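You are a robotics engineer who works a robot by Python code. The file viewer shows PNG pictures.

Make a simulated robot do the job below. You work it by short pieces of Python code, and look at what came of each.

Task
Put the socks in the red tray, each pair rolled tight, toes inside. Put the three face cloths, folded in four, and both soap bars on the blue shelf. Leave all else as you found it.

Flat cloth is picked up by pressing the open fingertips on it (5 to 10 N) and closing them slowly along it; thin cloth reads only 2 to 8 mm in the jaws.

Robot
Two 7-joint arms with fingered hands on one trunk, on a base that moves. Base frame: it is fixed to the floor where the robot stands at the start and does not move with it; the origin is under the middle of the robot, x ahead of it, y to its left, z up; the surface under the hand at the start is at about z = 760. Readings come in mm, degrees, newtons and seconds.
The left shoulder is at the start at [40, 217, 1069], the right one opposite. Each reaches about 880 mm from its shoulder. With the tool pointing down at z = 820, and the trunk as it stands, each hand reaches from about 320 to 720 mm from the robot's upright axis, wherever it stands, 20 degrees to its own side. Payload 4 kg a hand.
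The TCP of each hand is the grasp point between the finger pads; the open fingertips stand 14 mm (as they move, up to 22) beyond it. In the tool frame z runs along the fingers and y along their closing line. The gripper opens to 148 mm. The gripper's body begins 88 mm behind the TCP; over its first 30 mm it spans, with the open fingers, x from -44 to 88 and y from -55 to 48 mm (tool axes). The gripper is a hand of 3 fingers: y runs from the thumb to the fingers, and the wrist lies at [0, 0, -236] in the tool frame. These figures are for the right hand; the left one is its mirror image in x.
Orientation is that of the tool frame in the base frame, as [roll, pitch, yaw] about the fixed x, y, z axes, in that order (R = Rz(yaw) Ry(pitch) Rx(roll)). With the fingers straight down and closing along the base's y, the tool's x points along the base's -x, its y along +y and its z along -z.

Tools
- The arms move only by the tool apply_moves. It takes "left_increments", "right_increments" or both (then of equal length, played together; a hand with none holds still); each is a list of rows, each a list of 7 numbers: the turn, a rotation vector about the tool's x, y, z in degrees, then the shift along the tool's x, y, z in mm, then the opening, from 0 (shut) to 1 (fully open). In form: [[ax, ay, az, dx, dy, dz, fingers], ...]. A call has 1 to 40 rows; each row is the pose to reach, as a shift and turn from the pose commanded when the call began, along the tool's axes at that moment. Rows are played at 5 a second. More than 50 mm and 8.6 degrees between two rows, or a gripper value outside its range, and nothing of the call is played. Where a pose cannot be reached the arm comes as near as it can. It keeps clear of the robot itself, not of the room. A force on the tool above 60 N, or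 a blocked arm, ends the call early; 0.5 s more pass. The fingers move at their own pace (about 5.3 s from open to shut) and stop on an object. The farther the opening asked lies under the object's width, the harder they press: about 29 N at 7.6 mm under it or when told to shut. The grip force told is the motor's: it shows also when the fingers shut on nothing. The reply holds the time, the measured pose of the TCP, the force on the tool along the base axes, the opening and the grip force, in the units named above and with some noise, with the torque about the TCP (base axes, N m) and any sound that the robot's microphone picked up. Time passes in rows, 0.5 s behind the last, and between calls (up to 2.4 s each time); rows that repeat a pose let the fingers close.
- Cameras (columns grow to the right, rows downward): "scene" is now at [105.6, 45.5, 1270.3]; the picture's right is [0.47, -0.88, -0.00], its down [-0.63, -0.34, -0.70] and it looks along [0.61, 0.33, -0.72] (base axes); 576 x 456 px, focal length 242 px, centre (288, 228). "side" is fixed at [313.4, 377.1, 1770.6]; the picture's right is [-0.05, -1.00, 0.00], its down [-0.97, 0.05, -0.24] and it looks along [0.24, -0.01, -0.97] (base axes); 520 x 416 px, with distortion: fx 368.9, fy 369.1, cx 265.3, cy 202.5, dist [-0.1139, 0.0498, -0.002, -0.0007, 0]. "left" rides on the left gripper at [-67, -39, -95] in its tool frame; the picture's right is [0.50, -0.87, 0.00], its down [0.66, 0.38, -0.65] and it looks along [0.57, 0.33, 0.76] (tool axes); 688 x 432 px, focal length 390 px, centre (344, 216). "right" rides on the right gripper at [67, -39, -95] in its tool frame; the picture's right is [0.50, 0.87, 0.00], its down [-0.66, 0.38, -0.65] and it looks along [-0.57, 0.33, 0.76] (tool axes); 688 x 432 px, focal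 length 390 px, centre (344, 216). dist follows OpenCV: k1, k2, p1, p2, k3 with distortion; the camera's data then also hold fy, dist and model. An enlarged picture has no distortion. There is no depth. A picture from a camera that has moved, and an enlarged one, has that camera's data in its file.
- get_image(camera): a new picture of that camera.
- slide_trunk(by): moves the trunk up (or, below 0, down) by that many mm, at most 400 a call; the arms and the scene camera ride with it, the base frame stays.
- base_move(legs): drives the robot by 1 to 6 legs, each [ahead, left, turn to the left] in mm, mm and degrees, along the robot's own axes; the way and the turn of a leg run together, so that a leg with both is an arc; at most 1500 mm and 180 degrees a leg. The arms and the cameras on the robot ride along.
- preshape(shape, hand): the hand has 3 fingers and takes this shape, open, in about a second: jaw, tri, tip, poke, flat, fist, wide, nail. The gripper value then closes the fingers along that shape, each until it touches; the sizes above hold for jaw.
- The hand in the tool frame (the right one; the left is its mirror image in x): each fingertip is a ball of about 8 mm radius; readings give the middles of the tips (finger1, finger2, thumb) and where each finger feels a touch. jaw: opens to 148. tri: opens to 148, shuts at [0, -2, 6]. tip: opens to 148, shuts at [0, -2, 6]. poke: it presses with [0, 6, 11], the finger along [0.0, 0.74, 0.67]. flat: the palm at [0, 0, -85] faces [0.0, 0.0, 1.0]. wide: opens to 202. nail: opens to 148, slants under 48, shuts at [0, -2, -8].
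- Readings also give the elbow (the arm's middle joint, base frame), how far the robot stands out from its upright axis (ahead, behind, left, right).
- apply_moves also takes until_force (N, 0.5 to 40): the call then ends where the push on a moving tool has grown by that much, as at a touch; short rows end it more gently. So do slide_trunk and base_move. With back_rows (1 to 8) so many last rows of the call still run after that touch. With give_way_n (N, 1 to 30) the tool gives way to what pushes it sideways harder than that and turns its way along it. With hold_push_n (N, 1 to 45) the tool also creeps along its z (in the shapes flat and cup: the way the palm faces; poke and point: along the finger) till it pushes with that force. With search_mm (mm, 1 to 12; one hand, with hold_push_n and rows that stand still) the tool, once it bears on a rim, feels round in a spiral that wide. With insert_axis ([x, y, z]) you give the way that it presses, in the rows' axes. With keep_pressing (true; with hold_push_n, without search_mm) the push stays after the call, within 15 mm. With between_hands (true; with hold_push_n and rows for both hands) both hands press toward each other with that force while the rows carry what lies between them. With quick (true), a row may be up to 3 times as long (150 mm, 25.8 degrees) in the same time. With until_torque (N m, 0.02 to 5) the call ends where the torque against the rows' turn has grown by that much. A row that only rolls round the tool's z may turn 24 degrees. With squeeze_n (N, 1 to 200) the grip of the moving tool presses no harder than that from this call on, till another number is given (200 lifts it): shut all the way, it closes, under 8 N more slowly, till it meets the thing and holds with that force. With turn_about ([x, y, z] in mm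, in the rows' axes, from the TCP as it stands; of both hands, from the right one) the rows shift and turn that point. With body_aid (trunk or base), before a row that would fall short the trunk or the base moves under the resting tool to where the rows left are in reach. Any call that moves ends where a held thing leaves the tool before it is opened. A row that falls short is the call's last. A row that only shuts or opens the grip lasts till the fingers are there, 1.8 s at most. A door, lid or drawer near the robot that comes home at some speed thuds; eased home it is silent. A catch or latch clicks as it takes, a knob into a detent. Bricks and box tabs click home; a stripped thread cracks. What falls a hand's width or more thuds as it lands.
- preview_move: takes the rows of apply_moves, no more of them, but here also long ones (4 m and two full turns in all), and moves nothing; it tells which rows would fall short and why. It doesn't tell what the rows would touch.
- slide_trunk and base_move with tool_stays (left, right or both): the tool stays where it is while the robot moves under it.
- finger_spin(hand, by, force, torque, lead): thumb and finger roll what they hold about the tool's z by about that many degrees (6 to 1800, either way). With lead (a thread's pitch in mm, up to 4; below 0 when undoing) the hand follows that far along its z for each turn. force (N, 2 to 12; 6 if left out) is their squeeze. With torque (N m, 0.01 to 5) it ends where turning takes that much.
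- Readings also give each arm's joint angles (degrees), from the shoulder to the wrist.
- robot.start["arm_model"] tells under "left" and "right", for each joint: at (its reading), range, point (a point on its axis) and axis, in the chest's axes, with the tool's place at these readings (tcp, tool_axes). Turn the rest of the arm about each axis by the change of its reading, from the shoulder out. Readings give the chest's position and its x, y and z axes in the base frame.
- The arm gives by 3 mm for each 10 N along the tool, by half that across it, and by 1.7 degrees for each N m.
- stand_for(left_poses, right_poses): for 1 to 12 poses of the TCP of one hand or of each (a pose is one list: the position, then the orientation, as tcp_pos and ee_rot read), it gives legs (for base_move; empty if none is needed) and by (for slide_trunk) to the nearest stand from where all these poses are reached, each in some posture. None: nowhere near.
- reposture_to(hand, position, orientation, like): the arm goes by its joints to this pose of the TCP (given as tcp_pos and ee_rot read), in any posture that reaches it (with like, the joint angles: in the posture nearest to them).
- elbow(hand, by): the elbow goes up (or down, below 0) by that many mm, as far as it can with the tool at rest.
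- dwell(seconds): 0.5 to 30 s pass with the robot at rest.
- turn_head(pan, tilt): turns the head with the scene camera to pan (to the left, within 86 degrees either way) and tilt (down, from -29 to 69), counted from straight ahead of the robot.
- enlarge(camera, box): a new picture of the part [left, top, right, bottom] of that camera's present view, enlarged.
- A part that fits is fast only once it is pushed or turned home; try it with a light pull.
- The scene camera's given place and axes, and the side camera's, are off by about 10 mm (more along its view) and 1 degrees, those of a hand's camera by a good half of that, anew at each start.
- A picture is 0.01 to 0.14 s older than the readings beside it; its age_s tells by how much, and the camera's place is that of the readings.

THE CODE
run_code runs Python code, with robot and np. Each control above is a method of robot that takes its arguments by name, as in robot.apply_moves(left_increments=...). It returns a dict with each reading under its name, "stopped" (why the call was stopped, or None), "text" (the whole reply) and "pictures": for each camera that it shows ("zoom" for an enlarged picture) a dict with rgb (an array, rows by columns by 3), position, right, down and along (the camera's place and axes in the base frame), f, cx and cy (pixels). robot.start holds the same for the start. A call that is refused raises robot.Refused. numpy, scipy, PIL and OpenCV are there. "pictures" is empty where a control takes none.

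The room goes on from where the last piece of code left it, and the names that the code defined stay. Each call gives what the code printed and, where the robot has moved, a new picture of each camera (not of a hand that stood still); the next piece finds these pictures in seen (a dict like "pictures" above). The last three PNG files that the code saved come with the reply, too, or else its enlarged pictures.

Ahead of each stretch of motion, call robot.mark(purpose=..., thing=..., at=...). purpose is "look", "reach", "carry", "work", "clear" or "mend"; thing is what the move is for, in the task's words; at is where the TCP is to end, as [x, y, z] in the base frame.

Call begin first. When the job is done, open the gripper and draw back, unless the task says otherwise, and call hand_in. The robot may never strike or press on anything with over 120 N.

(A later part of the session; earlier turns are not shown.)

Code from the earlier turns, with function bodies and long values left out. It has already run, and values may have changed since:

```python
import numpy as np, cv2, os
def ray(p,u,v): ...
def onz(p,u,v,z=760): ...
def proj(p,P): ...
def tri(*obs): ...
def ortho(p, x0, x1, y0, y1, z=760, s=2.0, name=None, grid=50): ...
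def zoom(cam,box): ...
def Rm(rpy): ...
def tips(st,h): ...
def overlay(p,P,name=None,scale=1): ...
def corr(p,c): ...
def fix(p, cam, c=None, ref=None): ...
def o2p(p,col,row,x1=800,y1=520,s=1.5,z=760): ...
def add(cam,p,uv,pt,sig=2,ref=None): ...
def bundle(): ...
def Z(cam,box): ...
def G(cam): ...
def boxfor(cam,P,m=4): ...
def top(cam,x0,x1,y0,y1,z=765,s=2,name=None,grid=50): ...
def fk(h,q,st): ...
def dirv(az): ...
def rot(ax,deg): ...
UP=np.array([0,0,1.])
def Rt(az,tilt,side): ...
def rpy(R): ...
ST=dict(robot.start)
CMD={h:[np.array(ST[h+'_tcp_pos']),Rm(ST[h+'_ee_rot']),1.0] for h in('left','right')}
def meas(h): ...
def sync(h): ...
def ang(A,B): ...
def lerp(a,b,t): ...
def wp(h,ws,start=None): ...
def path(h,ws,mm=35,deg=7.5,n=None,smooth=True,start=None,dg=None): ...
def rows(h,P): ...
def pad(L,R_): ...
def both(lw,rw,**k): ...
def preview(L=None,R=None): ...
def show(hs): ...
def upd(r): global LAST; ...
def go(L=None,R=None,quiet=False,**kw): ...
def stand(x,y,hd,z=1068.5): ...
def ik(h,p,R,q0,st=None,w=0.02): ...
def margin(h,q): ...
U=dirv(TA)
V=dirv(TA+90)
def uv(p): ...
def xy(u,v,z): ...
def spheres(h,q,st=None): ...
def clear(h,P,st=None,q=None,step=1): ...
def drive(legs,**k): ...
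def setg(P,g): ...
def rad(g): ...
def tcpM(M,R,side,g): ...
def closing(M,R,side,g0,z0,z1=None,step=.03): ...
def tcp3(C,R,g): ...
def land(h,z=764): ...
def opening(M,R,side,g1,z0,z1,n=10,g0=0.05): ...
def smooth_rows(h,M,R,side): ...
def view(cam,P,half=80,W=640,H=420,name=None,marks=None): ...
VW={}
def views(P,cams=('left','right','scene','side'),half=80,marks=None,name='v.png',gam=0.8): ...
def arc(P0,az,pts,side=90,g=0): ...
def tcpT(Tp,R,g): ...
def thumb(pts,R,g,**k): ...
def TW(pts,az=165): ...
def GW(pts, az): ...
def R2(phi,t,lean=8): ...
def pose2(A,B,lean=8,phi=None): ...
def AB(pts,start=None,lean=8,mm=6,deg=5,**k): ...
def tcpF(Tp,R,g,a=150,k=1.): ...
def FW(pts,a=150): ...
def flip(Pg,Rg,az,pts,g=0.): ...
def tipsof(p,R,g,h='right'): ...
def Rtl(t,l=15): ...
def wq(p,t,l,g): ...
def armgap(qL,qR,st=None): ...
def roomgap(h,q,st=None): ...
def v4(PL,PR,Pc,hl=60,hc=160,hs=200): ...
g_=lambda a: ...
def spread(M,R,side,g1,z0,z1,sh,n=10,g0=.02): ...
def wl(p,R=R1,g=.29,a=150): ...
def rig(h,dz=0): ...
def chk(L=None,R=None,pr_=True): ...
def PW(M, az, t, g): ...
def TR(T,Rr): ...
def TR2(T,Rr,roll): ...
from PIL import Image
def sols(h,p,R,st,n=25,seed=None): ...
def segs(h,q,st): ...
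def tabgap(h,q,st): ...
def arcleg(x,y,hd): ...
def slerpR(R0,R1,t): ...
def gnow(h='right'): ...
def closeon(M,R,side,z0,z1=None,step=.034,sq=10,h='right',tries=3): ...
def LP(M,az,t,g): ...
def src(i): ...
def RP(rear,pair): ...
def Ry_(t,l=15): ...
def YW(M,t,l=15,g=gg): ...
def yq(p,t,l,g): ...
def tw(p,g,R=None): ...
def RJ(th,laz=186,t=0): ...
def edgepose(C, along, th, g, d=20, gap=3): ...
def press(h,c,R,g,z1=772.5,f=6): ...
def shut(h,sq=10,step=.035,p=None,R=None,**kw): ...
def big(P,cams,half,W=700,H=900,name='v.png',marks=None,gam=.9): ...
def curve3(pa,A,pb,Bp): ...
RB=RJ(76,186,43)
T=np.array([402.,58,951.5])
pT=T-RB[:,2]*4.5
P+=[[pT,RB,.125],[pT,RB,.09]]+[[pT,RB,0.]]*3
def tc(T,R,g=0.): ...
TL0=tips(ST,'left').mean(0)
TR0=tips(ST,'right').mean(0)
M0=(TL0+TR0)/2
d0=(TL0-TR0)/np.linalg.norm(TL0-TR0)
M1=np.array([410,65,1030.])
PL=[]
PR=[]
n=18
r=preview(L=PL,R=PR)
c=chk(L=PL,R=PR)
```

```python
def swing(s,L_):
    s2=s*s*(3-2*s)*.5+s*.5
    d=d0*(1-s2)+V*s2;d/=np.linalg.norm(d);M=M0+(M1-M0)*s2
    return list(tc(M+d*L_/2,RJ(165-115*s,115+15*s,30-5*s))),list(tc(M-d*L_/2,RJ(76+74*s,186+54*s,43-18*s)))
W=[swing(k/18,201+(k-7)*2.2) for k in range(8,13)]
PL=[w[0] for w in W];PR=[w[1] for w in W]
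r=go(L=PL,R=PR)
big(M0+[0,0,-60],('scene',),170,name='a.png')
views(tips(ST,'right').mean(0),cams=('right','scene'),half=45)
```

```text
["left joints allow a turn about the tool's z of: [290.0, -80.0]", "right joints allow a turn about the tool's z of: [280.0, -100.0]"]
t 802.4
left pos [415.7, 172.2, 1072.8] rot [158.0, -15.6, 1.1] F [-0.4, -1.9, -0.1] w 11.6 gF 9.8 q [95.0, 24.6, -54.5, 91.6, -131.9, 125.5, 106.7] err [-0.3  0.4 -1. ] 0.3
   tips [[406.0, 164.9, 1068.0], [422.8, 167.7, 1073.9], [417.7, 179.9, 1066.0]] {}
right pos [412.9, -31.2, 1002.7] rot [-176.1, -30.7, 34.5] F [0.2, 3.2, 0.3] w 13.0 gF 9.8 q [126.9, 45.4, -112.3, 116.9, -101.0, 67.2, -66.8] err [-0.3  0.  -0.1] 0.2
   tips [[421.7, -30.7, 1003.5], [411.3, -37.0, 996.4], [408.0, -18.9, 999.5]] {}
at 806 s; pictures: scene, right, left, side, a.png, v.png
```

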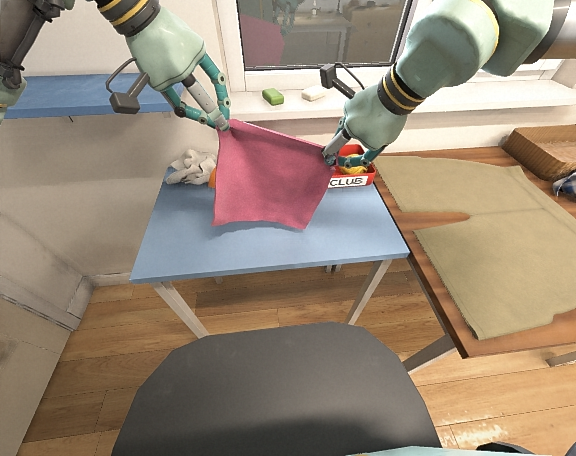

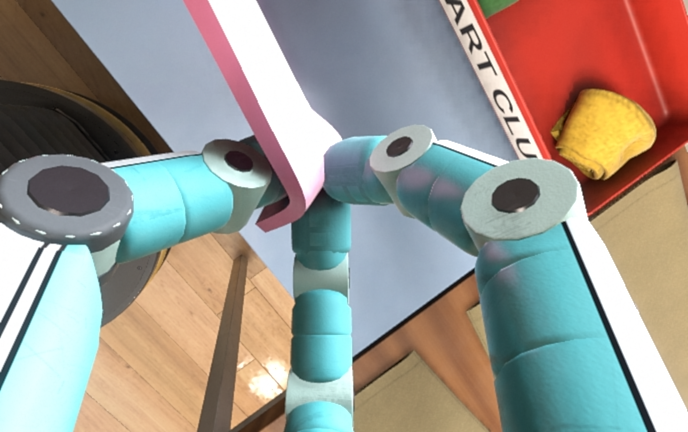

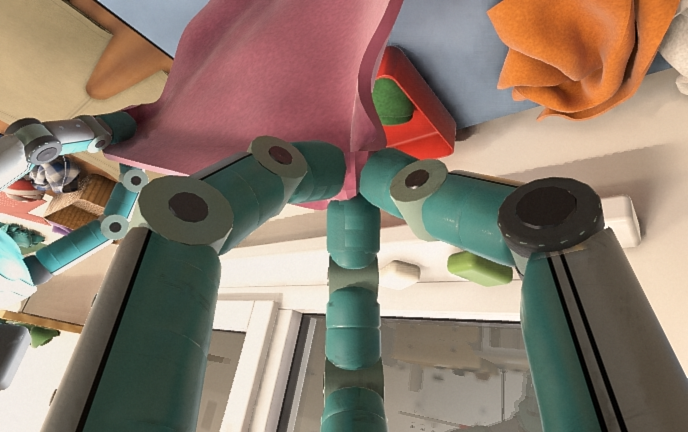

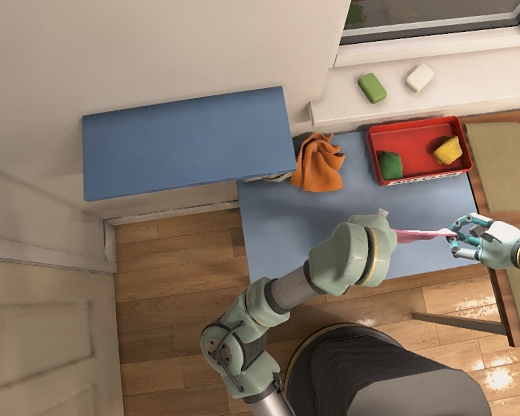

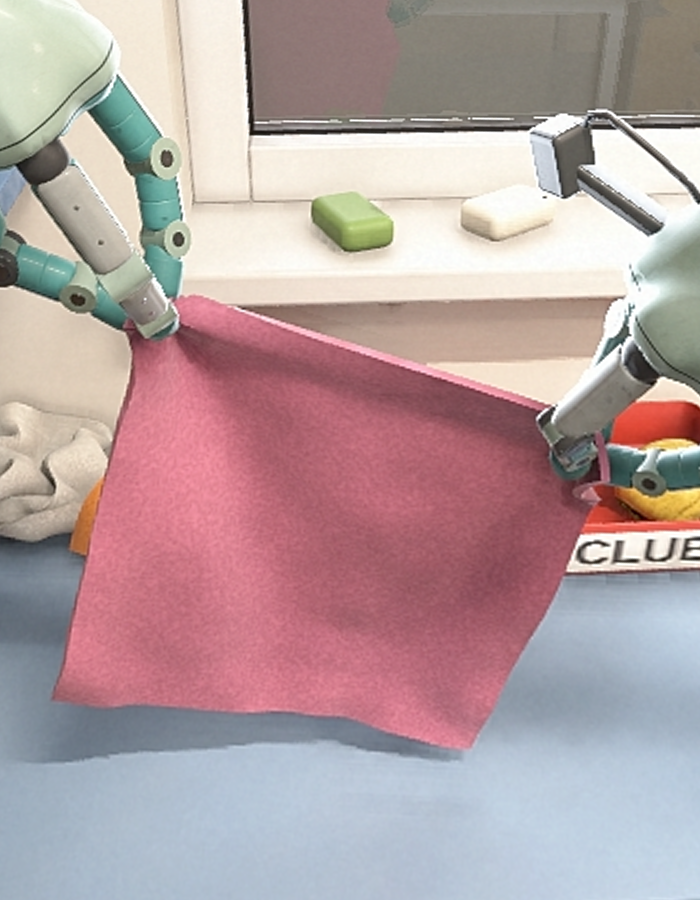

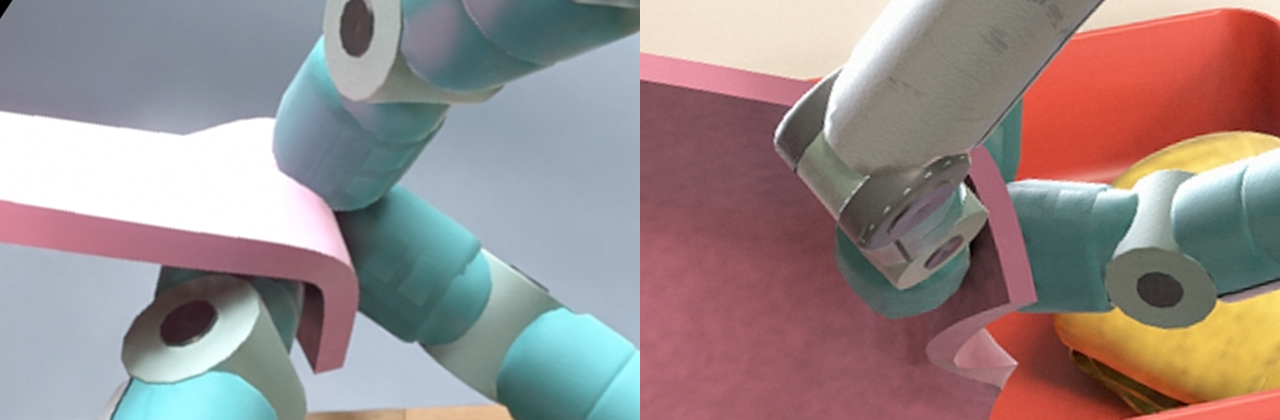

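```python
def UVZ(u,v,z): return U*u+V*v+UP*z
print(uv(M1))
def two(u,v,z,sep,RLq,RRq,g=0.):
    return tc(UVZ(u,v+sep/2,z),RLq,g),tc(UVZ(u,v-sep/2,z),RRq,g)
RL1=RJ(55,135,25);RR1=RJ(150,238,25);vC=20
a=swing(14/18,208);b=two(385,vC,1005,207,RL1,RR1)
B=both([tuple(a[0]),b[0]],[tuple(a[1]),b[1]],mm=14,deg=6)
print([round(np.linalg.norm(l[0]+l[1][:,2]*4.5-r_[0]-r_[1][:,2]*4.5)) for l,r_ in zip(B['L'],B['R'])])
r=preview(**B);c=chk(**B)
if 'every row' in r['text'] and min(c)>25: go(**B)
big(UVZ(385,vC,880),('scene',),190,W=900,H=800,name='a.png')
```

```text
[ 414.62185335   20.34007682 1030.        ]
[210, 208, 207, 207, 206, 207, 207]
every row is in reach
left fingertips at the last pose, as now bent (base frame): [[360.0, 165.0, 1000.0], [372.0, 158.0, 1009.0], [376.0, 172.0, 1003.0]]
right fingertips at the last pose, as now bent (base frame): [[398.0, -38.0, 1009.0], [391.0, -49.0, 1003.0], [381.0, -35.0, 1004.0]]
arms (122, 'palm', 'cam', 5) room (99, '', '', 'left', 0) qL [  91.   29.  -60.  110. -132.  119.   89.] qR [ 127.   46. -111.  112.  -89.   74. -103.]
["left joints allow a turn about the tool's z of: [270.0, -100.0]", "right joints allow a turn about the tool's z of: [280.0, -60.0]"]
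t 808.3
left pos [367.6, 165.9, 1008.6] rot [175.4, -24.8, -34.1] F [-0.4, -0.9, 1.1] w 9.3 gF 9.7 q [91.0, 29.4, -60.0, 111.3, -131.4, 118.6, 89.7] err [-0.5  0.2 -0.5] 0.2
   tips [[359.5, 165.0, 1000.3], [372.9, 157.9, 1010.2], [375.5, 173.1, 1003.0]] {}
right pos [390.2, -42.7, 1008.6] rot [179.0, -24.9, 60.1] F [0.2, 1.9, 0.0] w 13.0 gF 10.0 q [127.3, 46.5, -110.9, 112.6, -89.4, 74.0, -102.6] err [-0.6  0.3 -0.5] 0.2
   tips [[399.3, -38.4, 1008.8], [389.5, -49.3, 1002.3], [380.9, -33.8, 1004.2]] {}
at 810 s; pictures: scene, right, left, side, a.png
```

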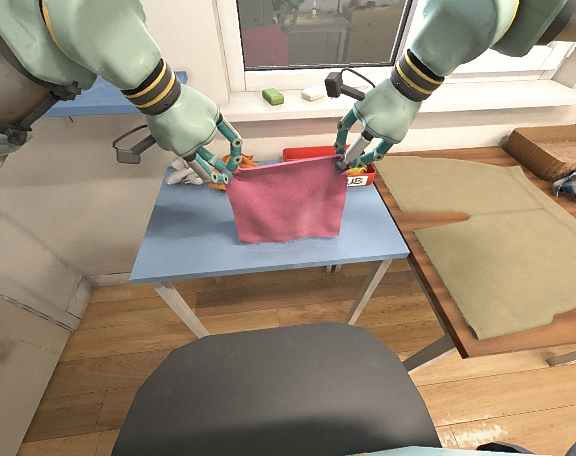

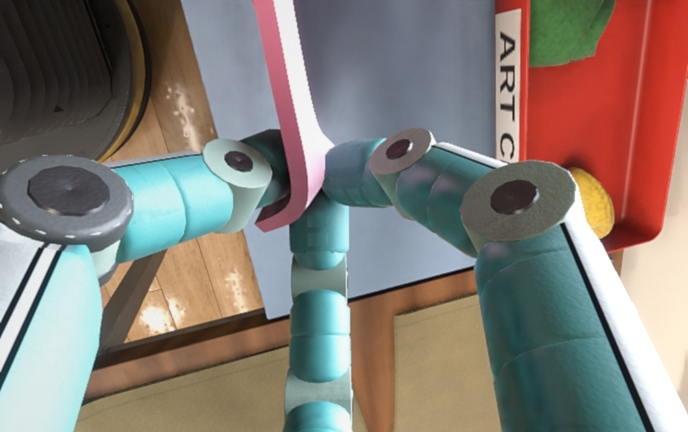

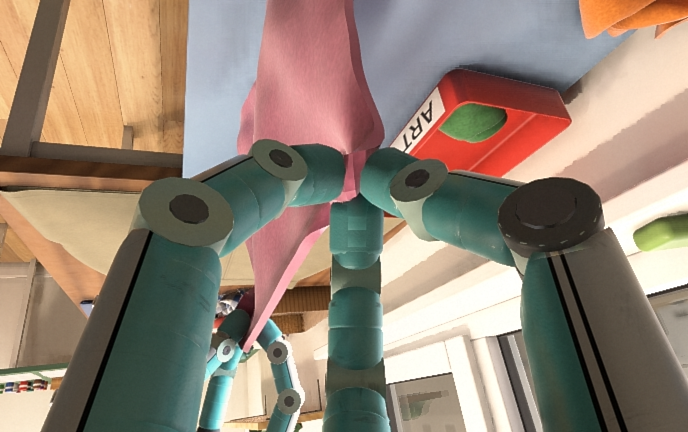

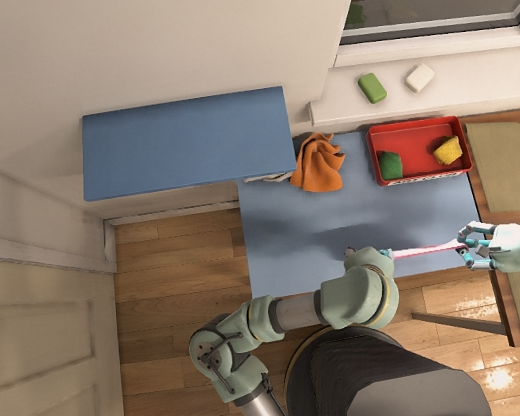

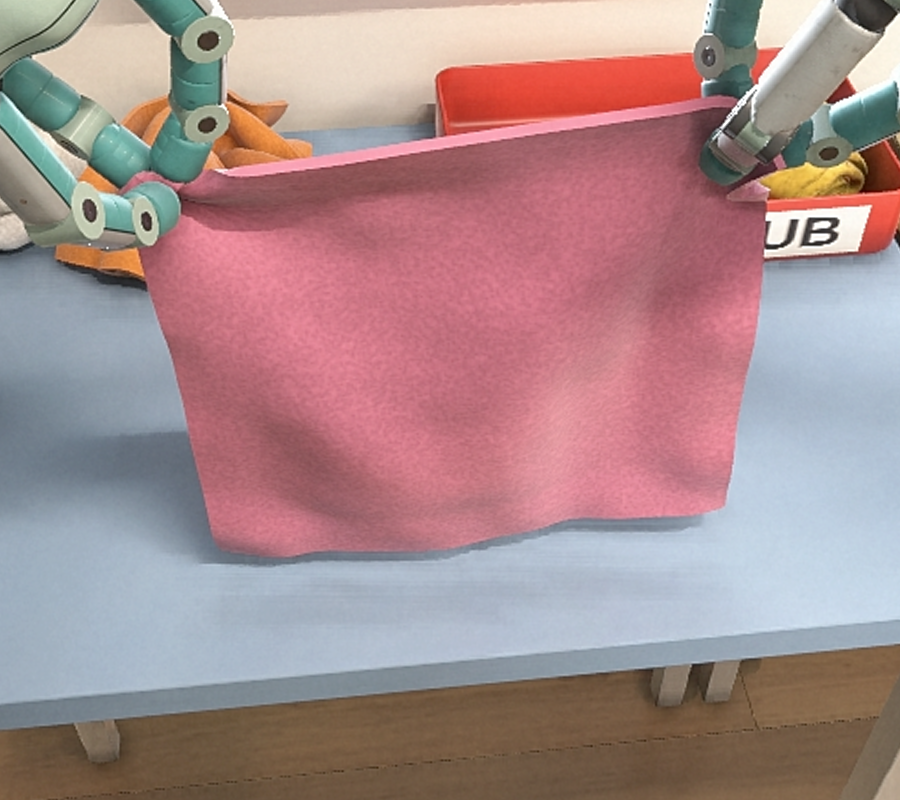

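```python
ws=[two(425,vC,988,206,RL1,RR1),two(475,vC,940,206,RL1,RR1),two(512,vC,885,206,RL1,RR1)]
B=both([w[0] for w in ws],[w[1] for w in ws],mm=14,deg=6)
r=preview(**B);c=chk(**B)
if 'every row' in r['text'] and min(c)>25:
    robot.mark(purpose='work',thing='pink face cloth, first fold',at=B['R'][-1][0].round().tolist())
    go(**B)
def topuv(cam,u0,u1,v0,v1,z=765,s=2.5,grid=20):
    p=Z(cam,boxfor(cam,[UVZ(a,b,z) for a in(u0,u1) for b in(v0,v1)]))
    Ru=np.stack([U,V,UP]);q=dict(p)
    for k in('position','right','down','along'):q[k]=Ru@np.array(p[k])
    return g_(ortho(q,u0,u1,v0,v1,z,s,None,grid))
def tops(cams,*a,name='a.png',**k): Image.fromarray(np.hstack([topuv(c,*a,**k) for c in cams])).save(name)
tops(('scene','side'),320,560,-130,170)
```

```text
every row is in reach
left fingertips at the last pose, as now bent (base frame): [[487.0, 178.0, 881.0], [500.0, 172.0, 890.0], [502.0, 186.0, 883.0]]
right fingertips at the last pose, as now bent (base frame): [[525.0, -25.0, 889.0], [516.0, -36.0, 883.0], [508.0, -21.0, 884.0]]
arms (121, 'palm', 'cam', 0) room (85, 'wrist2', 'shelf', 'left', 12) qL [  80.   24.  -65.   84. -136.  101.   74.] qR [ 107.   36. -113.   86.  -89.   63. -117.]
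["left joints allow a turn about the tool's z of: [260.0, -110.0]", "right joints allow a turn about the tool's z of: [290.0, -50.0]"]
t 813.4
left pos [494.5, 179.3, 888.5] rot [175.2, -24.8, -34.1] F [-0.2, -0.3, 0.8] w 9.3 gF 10.1 q [79.8, 24.3, -65.7, 85.9, -135.5, 100.9, 75.0] err [ 0.1  0.4 -0.6] 0.3
   tips [[486.4, 178.4, 880.3], [499.8, 171.3, 890.1], [502.4, 186.4, 882.8]] {}
right pos [516.8, -28.8, 888.5] rot [179.0, -24.9, 60.2] F [-0.3, 1.4, 1.4] w 12.2 gF 10.6 q [107.6, 36.4, -112.8, 87.3, -89.8, 63.2, -115.5] err [-0.2  0.  -0.6] 0.1
   tips [[524.5, -25.2, 887.3], [516.1, -35.4, 882.2], [507.5, -19.9, 884.1]] {}
at 814 s; pictures: scene, right, left, side, a.png
```

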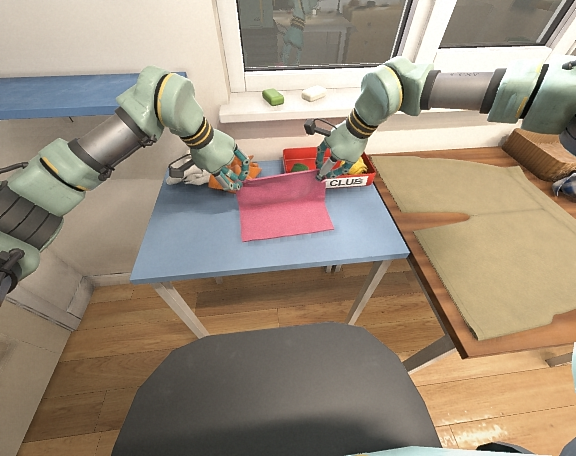

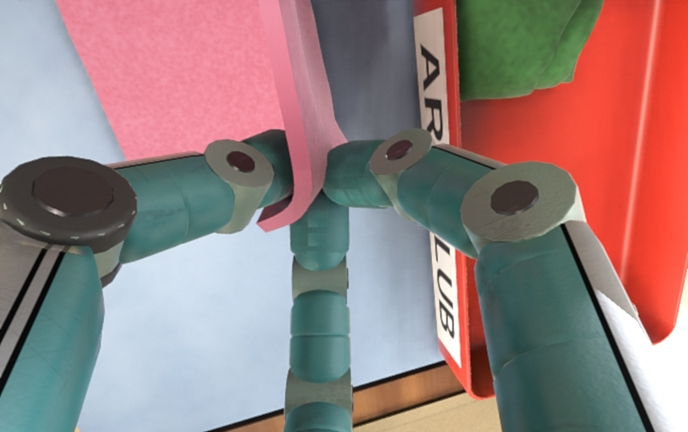

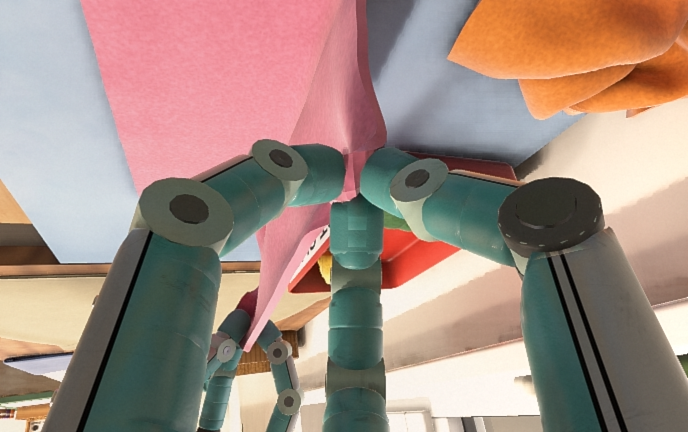

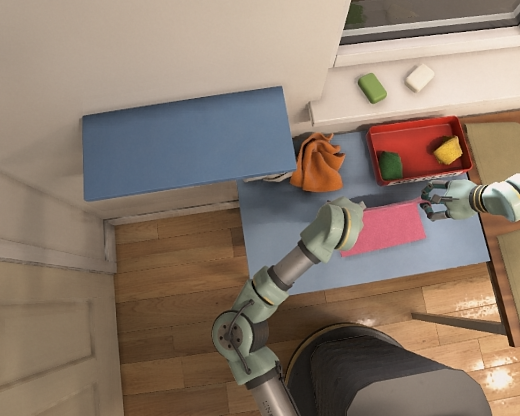

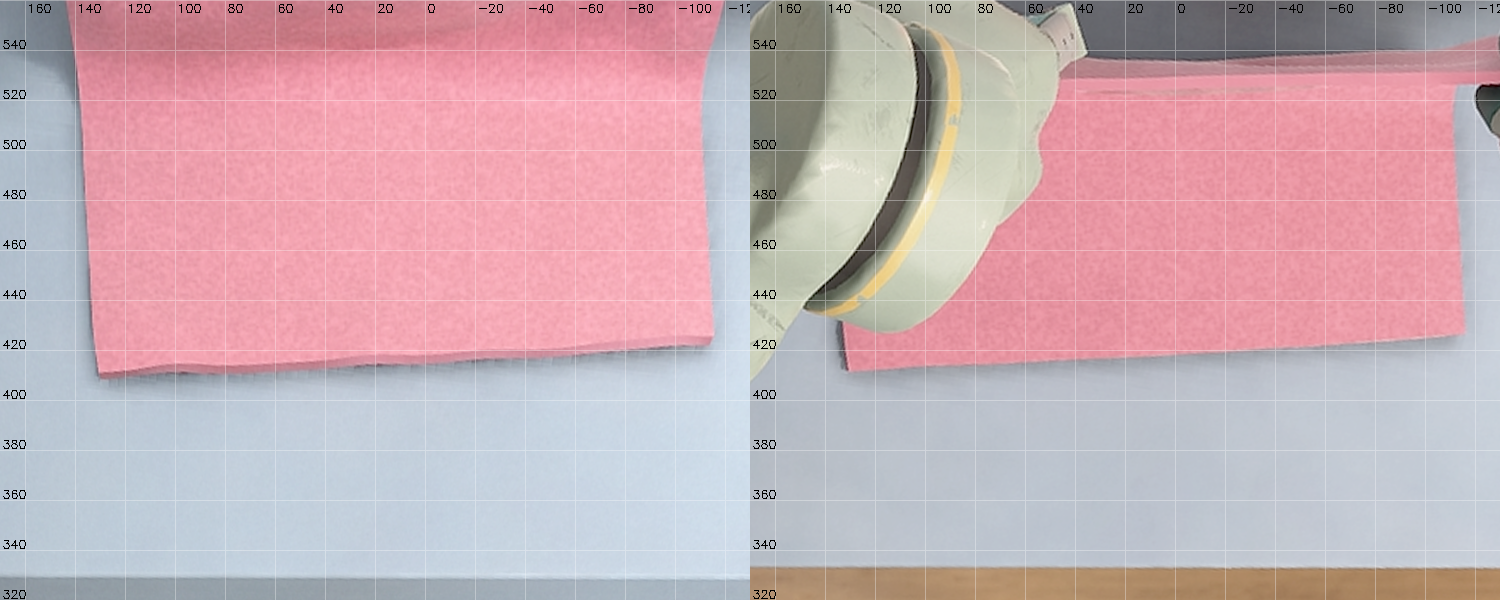

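```python
RL2=RJ(55,150,30);RR2=RJ(155,220,30)
lw=[tc(UVZ(478,118,866),slerpR(RL1,RL2,.4)),tc(UVZ(442,114,828),slerpR(RL1,RL2,.8)),tc(UVZ(424,112,792),RL2)]
rw=[tc(UVZ(488,-87,864),slerpR(RR1,RR2,.4)),tc(UVZ(460,-90,826),slerpR(RR1,RR2,.8)),tc(UVZ(445,-92,792),RR2)]
B=both(lw,rw,mm=13,deg=6)
r=preview(**B);c=chk(**B)
if 'every row' in r['text'] and min(c)>10: go(**B)
tops(('scene','side'),360,600,-150,170,z=770)
views(UVZ(425,115,775),cams=('left','scene'),half=60,name='b.png')
views(UVZ(440,-100,775),cams=('right','scene'),half=60,name='c.png')
```

```text
every row is in reach
left fingertips at the last pose, as now bent (base frame): [[401.0, 158.0, 786.0], [413.0, 151.0, 797.0], [416.0, 165.0, 791.0]]
right fingertips at the last pose, as now bent (base frame): [[458.0, -41.0, 797.0], [452.0, -52.0, 790.0], [442.0, -38.0, 789.0]]
arms (107, 'palm', 'cam', 9) room (64, 'cam', 'table', 'left', 10) qL [  66.   30.  -71.  114. -156.   97.   97.] qR [ 101.   44. -119.  112. -127.   51.  -82.]
["left joints allow a turn about the tool's z of: [340.0, -80.0]", "right joints allow a turn about the tool's z of: [300.0, -110.0]"]
t 817.0
left pos [408.4, 158.4, 795.4] rot [-177.2, -30.0, -35.8] F [-0.3, -0.1, 1.6] w 9.3 gF 9.8 q [65.3, 29.8, -70.2, 114.0, -157.1, 98.0, 96.1] err [ 0.9  0.1 -0.5] 0.2
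   tips [[401.5, 157.6, 786.1], [413.7, 150.5, 797.4], [416.7, 166.0, 791.2]] {}
right pos [450.3, -45.2, 795.6] rot [166.7, -27.1, 67.9] F [0.6, 0.9, 0.8] w 11.9 gF 9.9 q [102.5, 43.8, -121.0, 112.8, -126.6, 49.4, -80.9] err [-0.3 -0.4 -0.3] 0.5
   tips [[457.9, -41.3, 795.7], [451.0, -52.1, 789.6], [441.7, -37.0, 789.0]] {}
at 817 s; pictures: scene, right, left, side, a.png, b.png, c.png
```

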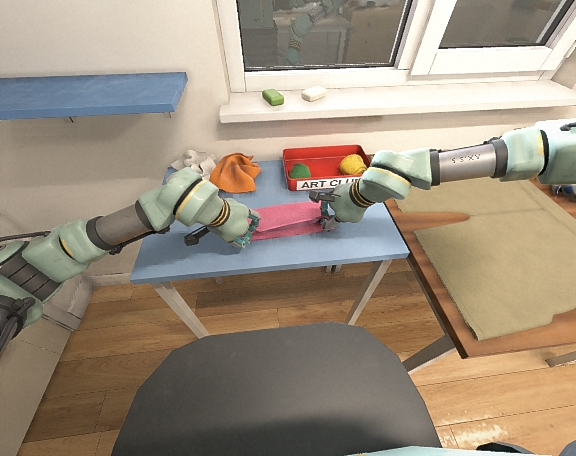

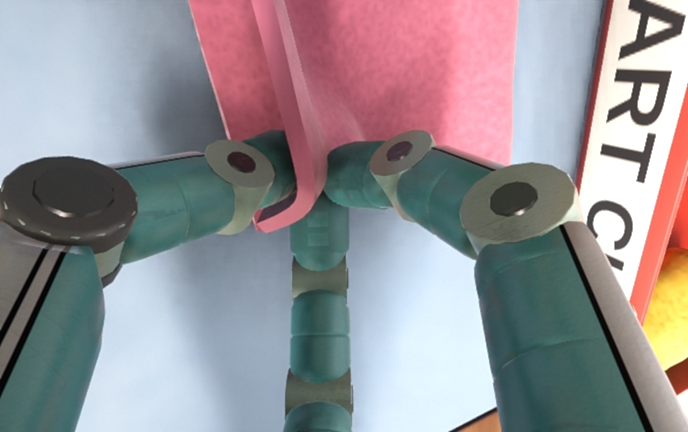

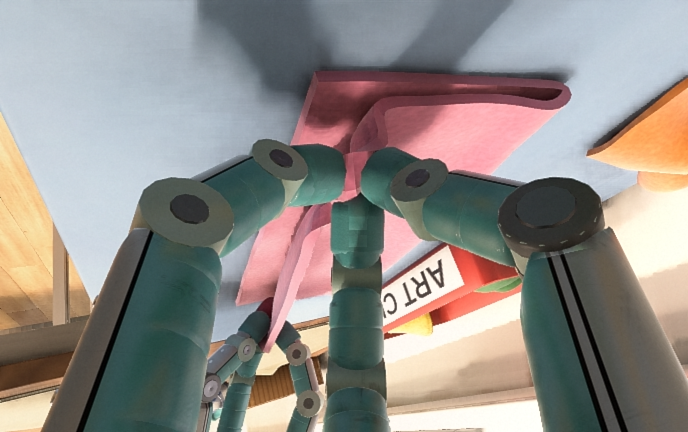

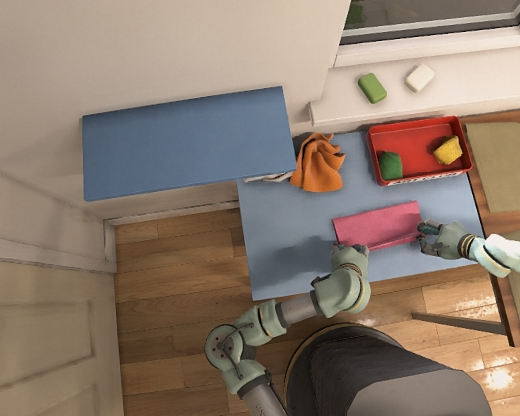

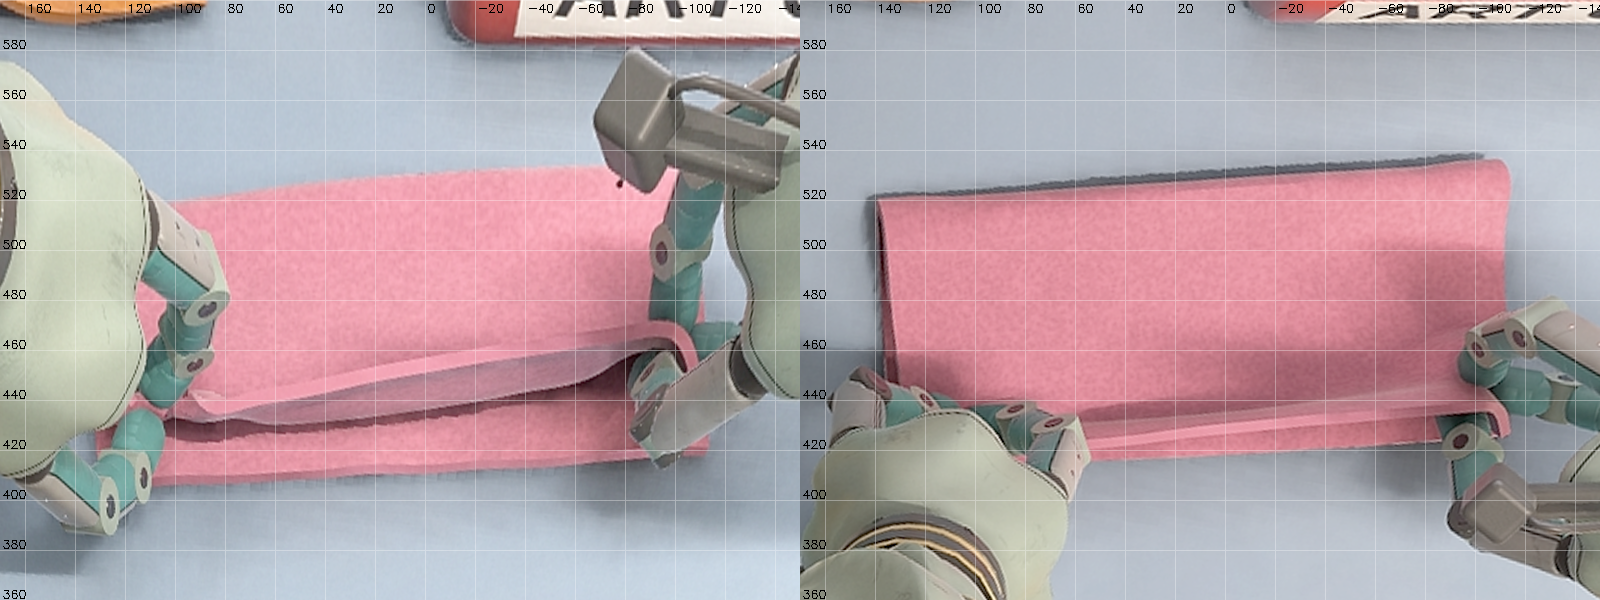

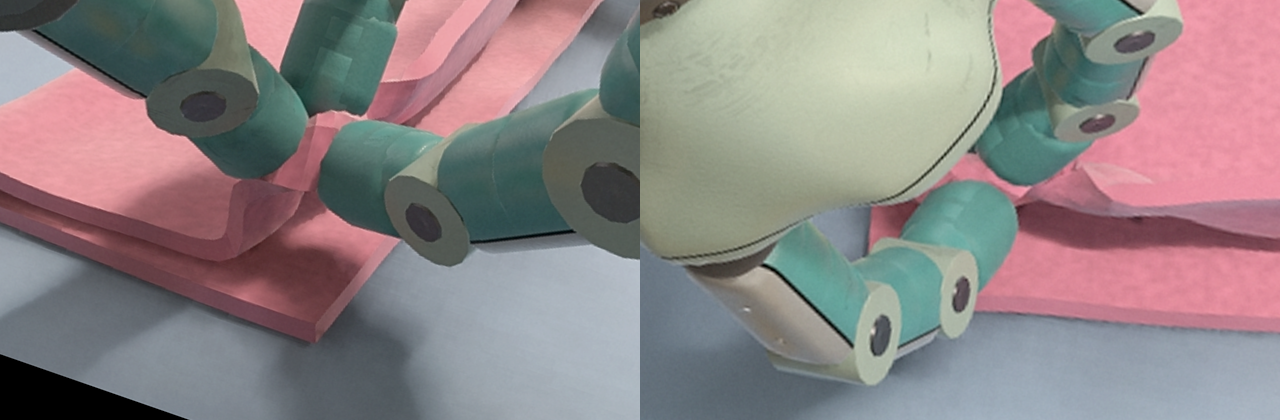

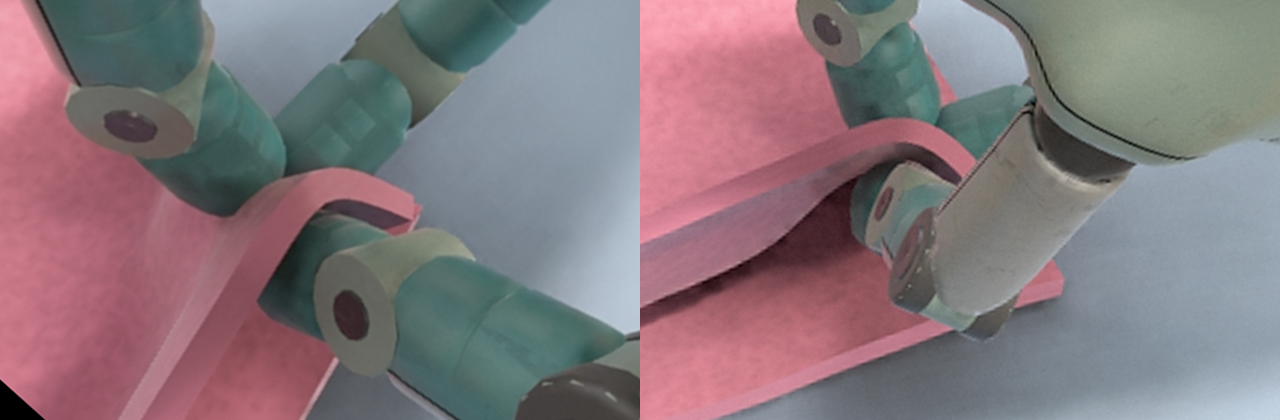

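```python
def arc2(pts,skew,v0,dv,Rl,Rr,sep=205):
    lw=[];rw=[]
    for (u,z),k,d_,a,b in zip(pts,skew,dv,Rl,Rr):
        lw.append(tc(UVZ(u-k,v0+d_+sep/2,z),a));rw.append(tc(UVZ(u+k,v0+d_-sep/2,z),b))
    return lw,rw
pts=[(470,845),(520,868),(545,852),(508,832),(474,806),(455,788)]
f_=[.8,.4,.3,.6,.9,1]
lw,rw=arc2(pts,[9,7,7,8,9,10],10,[3,6,7,5,3,1],[slerpR(RL1,RL2,f) for f in f_],[slerpR(RR1,RR2,f) for f in f_])
B=both(lw,rw,mm=15,deg=6,smooth=False)
r=preview(**B);c=chk(**B)
if 'every row' in r['text'] and min(c)>10: go(**B)
tops(('scene','side'),360,600,-150,170,z=770)
```

```text
every row is in reach
left fingertips at the last pose, as now bent (base frame): [[422.0, 161.0, 782.0], [434.0, 155.0, 793.0], [437.0, 169.0, 788.0]]
right fingertips at the last pose, as now bent (base frame): [[478.0, -39.0, 793.0], [472.0, -49.0, 786.0], [462.0, -35.0, 785.0]]
arms (107, 'palm', 'cam', 0) room (60, 'cam', 'table', 'left', 17) qL [  65.   29.  -69.  108. -156.   96.   93.] qR [ 100.   42. -119.  107. -123.   49.  -86.]
["left joints allow a turn about the tool's z of: [340.0, -90.0]", "right joints allow a turn about the tool's z of: [310.0, -110.0]"]
t 821.1
left pos [429.4, 162.2, 791.0] rot [-177.0, -30.1, -35.6] F [0.0, -0.5, 0.6] w 9.3 gF 9.7 q [65.4, 29.0, -69.6, 109.4, -155.9, 95.7, 93.9] err [ 1.2  0.2 -0.9] 0.3
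   tips [[422.6, 161.4, 781.6], [434.7, 154.3, 793.0], [437.7, 169.9, 786.9]] {}
right pos [470.1, -42.8, 791.8] rot [166.2, -26.9, 68.3] F [-0.1, 1.8, 0.5] w 11.9 gF 10.3 q [102.8, 41.5, -122.4, 108.2, -122.9, 46.6, -83.3] err [-0.3 -0.6 -0.1] 0.1
   tips [[477.7, -38.9, 791.9], [470.9, -49.8, 785.9], [462.6, -36.4, 784.8]] {}
at 821 s; pictures: scene, right, left, side, a.png
```

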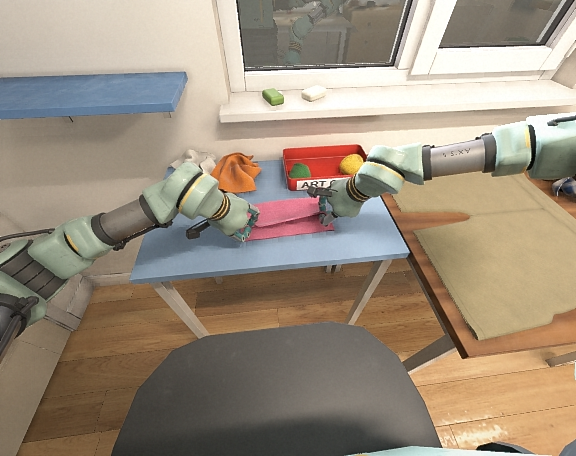

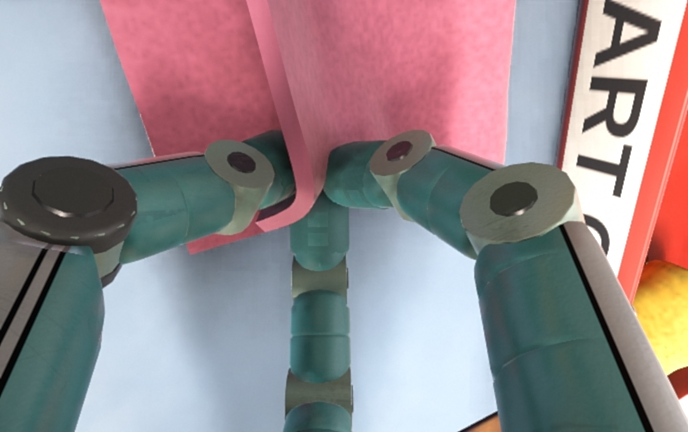

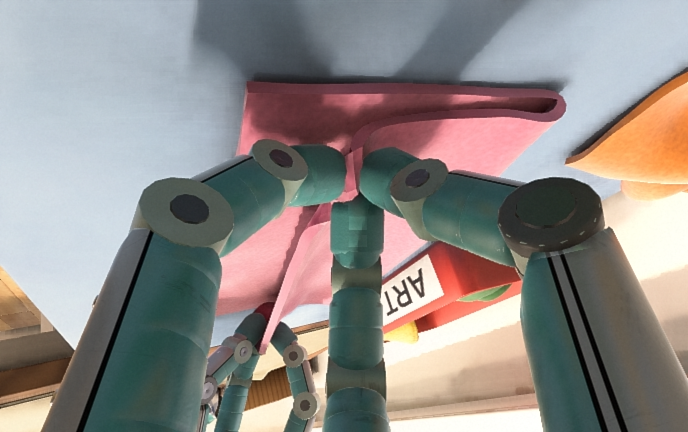

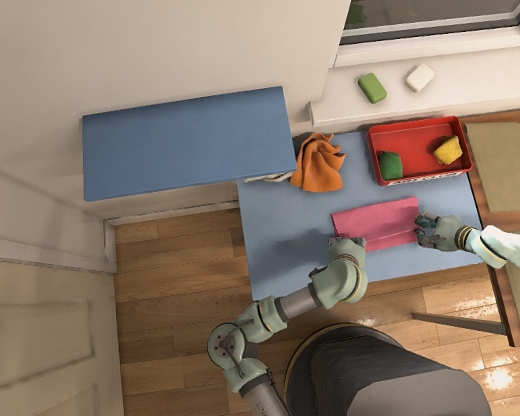

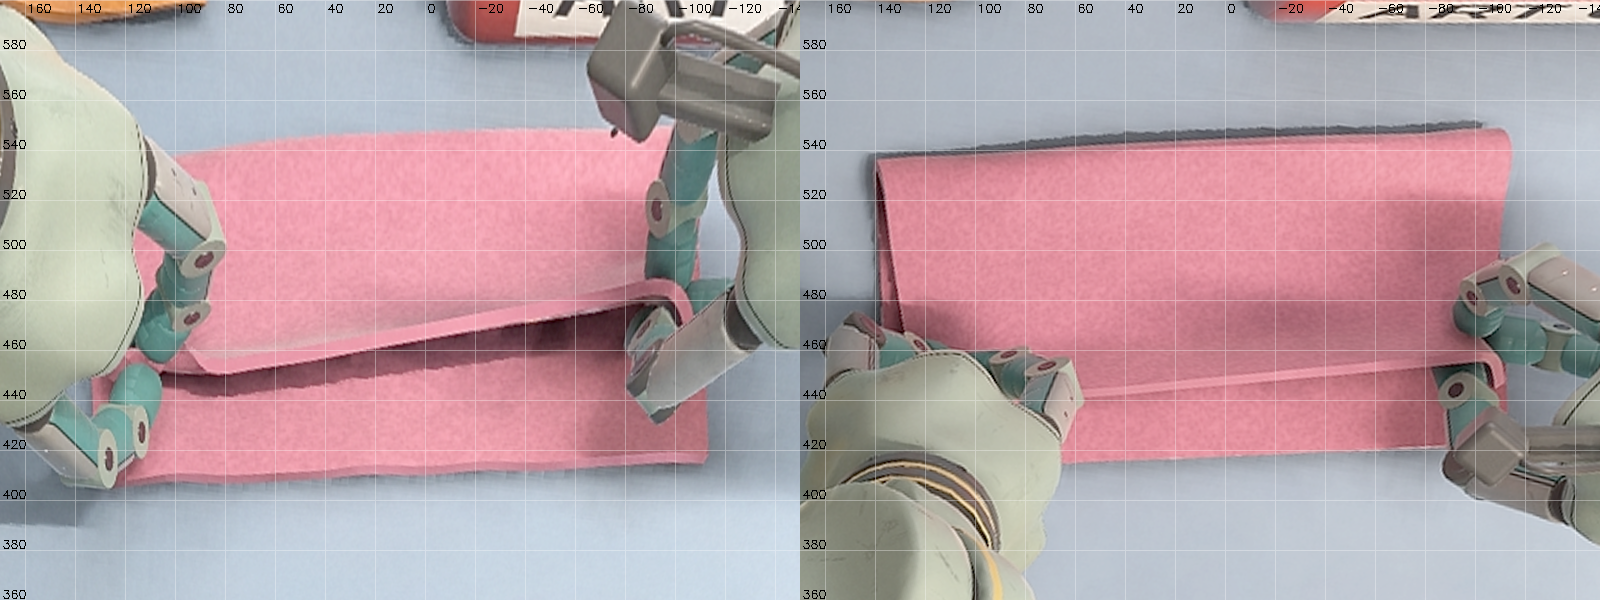

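```python
pl=CMD['left'][0].copy();pr=CMD['right'][0].copy()
lw=[(pl-U*3+UP*2,RL2,.10),(pl-U*8+UP*5,RL2,.22),(pl-U*40+V*12+UP*14,RL2,.3),(pl-U*60+V*25+UP*60,RL2,.38)]
rw=[(pr-U*3+UP*2,RR2,.10),(pr-U*8+UP*5,RR2,.22),(pr-U*40-V*15+UP*14,RR2,.3),(pr-U*60-V*50+UP*60,RR2,.38)]
B=both(lw,rw,mm=12,deg=6,dg=.036)
r=preview(**B);c=chk(**B)
if 'every row' in r['text'] and min(c)>10:
    robot.mark(purpose='clear',thing='pink face cloth',at=B['R'][-1][0].round().tolist())
    go(**B)
tops(('scene','side'),360,600,-150,170,z=768)
```

```text
every row is in reach
left fingertips at the last pose, as now bent (base frame): [[360.0, 180.0, 842.0], [372.0, 173.0, 853.0], [374.0, 187.0, 847.0]]
right fingertips at the last pose, as now bent (base frame): [[424.0, -95.0, 853.0], [417.0, -106.0, 846.0], [409.0, -92.0, 845.0]]
arms (107, 'palm', 'cam', 0) room (60, 'cam', 'table', 'left', 0) qL [  71.   35.  -68.  125. -153.  106.   98.] qR [ 114.   53. -125.  121. -119.   52.  -89.]
["left joints allow a turn about the tool's z of: [340.0, -80.0]", "right joints allow a turn about the tool's z of: [310.0, -90.0]"]
t 824.4
left pos [367.2, 180.5, 850.9] rot [-177.0, -30.1, -35.7] F [-1.1, 0.7, 0.1] w 53.9 gF 0.1 q [70.7, 34.9, -67.7, 125.3, -153.7, 106.2, 98.5] err [ 1.4  0.1 -1. ] 0.3
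   tips [[338.4, 179.6, 829.5], [381.7, 148.8, 860.6], [389.4, 209.0, 847.3]] {}
right pos [416.0, -99.0, 851.5] rot [166.3, -26.9, 68.2] F [0.1, 0.2, 0.2] w 54.8 gF 0.1 q [114.8, 54.0, -125.6, 122.1, -119.4, 52.2, -88.7] err [-0.2 -0.6 -0.4] 0.1
   tips [[444.3, -79.6, 864.0], [423.8, -130.5, 835.7], [387.4, -80.3, 838.5]] {}
at 824 s; pictures: scene, right, left, side, a.png
```

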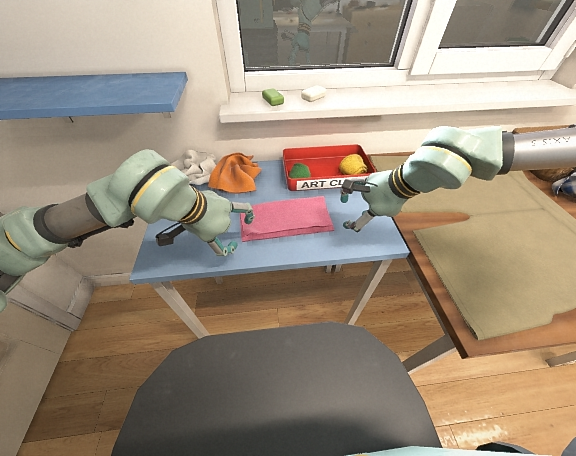

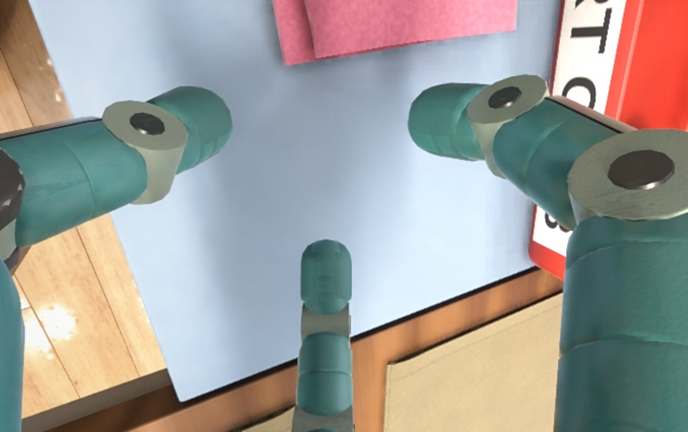

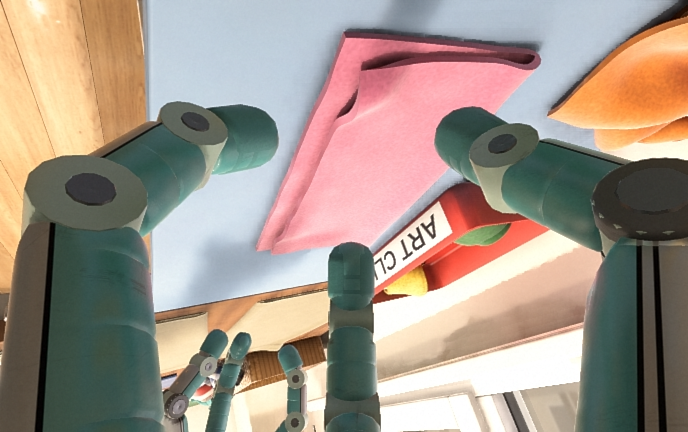

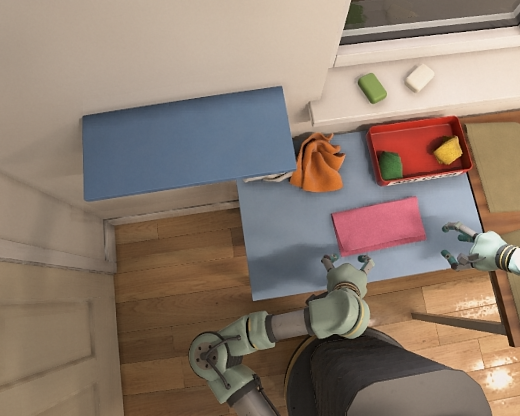

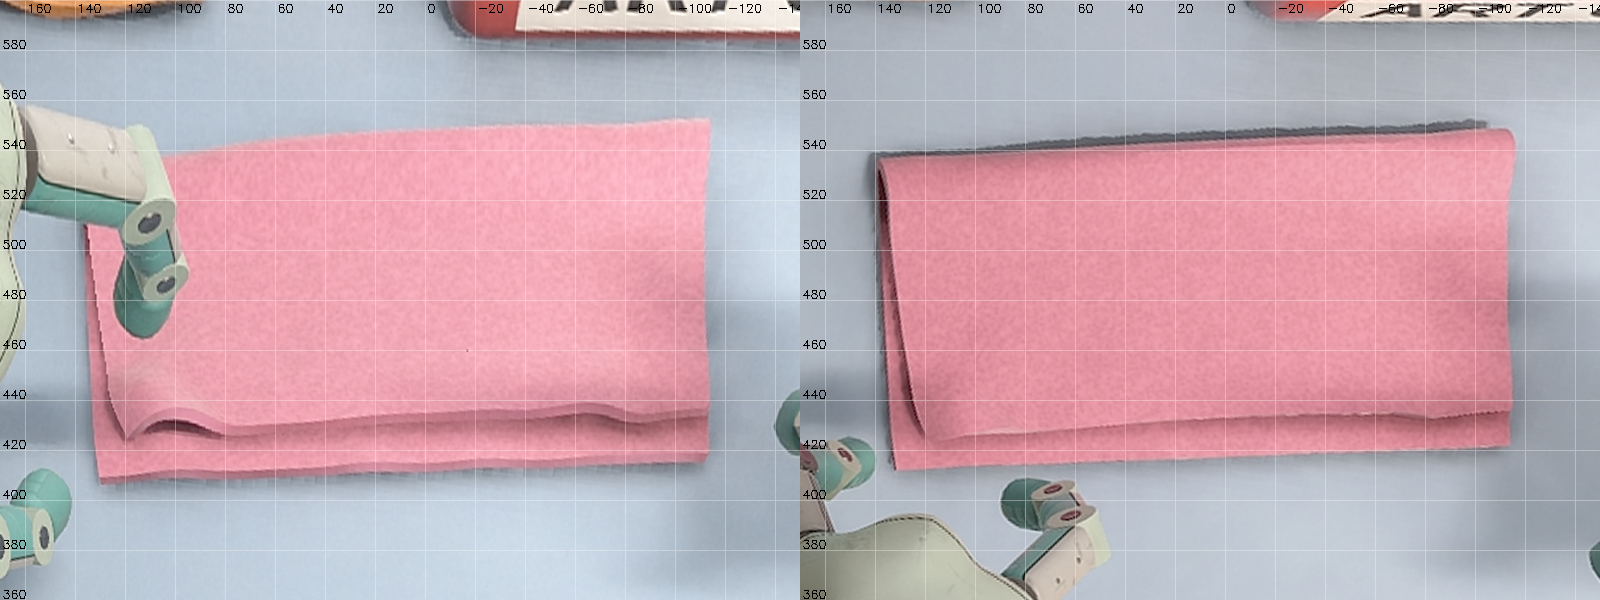

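```python
gC=.42;RC=RJ(99);cC=UVZ(482,11.5,0)-dirv(99)*rad(gC)/4
PL=path('left',[(cC+UP*845+V*25-U*10,slerpR(RL2,RC,.85),gC),(cC+UP*815,RC,gC),(cC+UP*790,RC,gC)],mm=25,deg=7,dg=.036)
PR=path('right',[(np.array([400,-215,900.]),RJ(120,240,25),.4)],n=8)
r=preview(L=PL,R=PR);c=chk(L=PL,R=PR)
if 'every row' in r['text'] and min(c)>10:
    robot.mark(purpose='reach',thing='pink face cloth, middle of the strip',at=(cC+UP*777).round().tolist())
    go(L=PL,R=PR,quiet=True)
    press('left',cC,RC,gC,z1=773,f=7)
views(cC+UP*770,cams=('left','scene'),half=80)
```

```text
every row is in reach
left fingertips at the last pose, as now bent (base frame): [[452.0, 31.0, 784.0], [514.0, 41.0, 784.0], [475.0, 89.0, 784.0]]
right fingertips at the last pose, as now bent (base frame): [[436.0, -214.0, 902.0], [385.0, -241.0, 879.0], [382.0, -183.0, 902.0]]
arms (149, 'wrist', 'cam', 6) room (88, 'palm', 'table', 'left', 8) qL [  79.   -9.  -73.   45. -150.  117.  105.] qR [ 123.   68. -124.  109.  -91.   70.  -99.]
STOPPED stopped in row 4 (left hand): the force on the tool changed by as much as was asked; the commanded pose now lies on the row's line, as far along as the tool got off: [('left', array([ 1.4, -0.5,  8.3]), np.float64(0.3))]
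left pos [480.9, 53.3, 781.3] rot [-179.8, -0.2, 9.0] F [-0.4, 0.8, 3.0] w 62.6 gF 0.0 q [81.5, -7.7, -81.2, 46.5, -139.4, 111.1, 110.4] err [-0.1  0.1  0.9] 0.0
   tips [[450.8, 29.6, 775.3], [516.3, 39.3, 775.9], [474.9, 92.0, 776.7]] {}
at 829 s; pictures: scene, right, left, side, v.png
```

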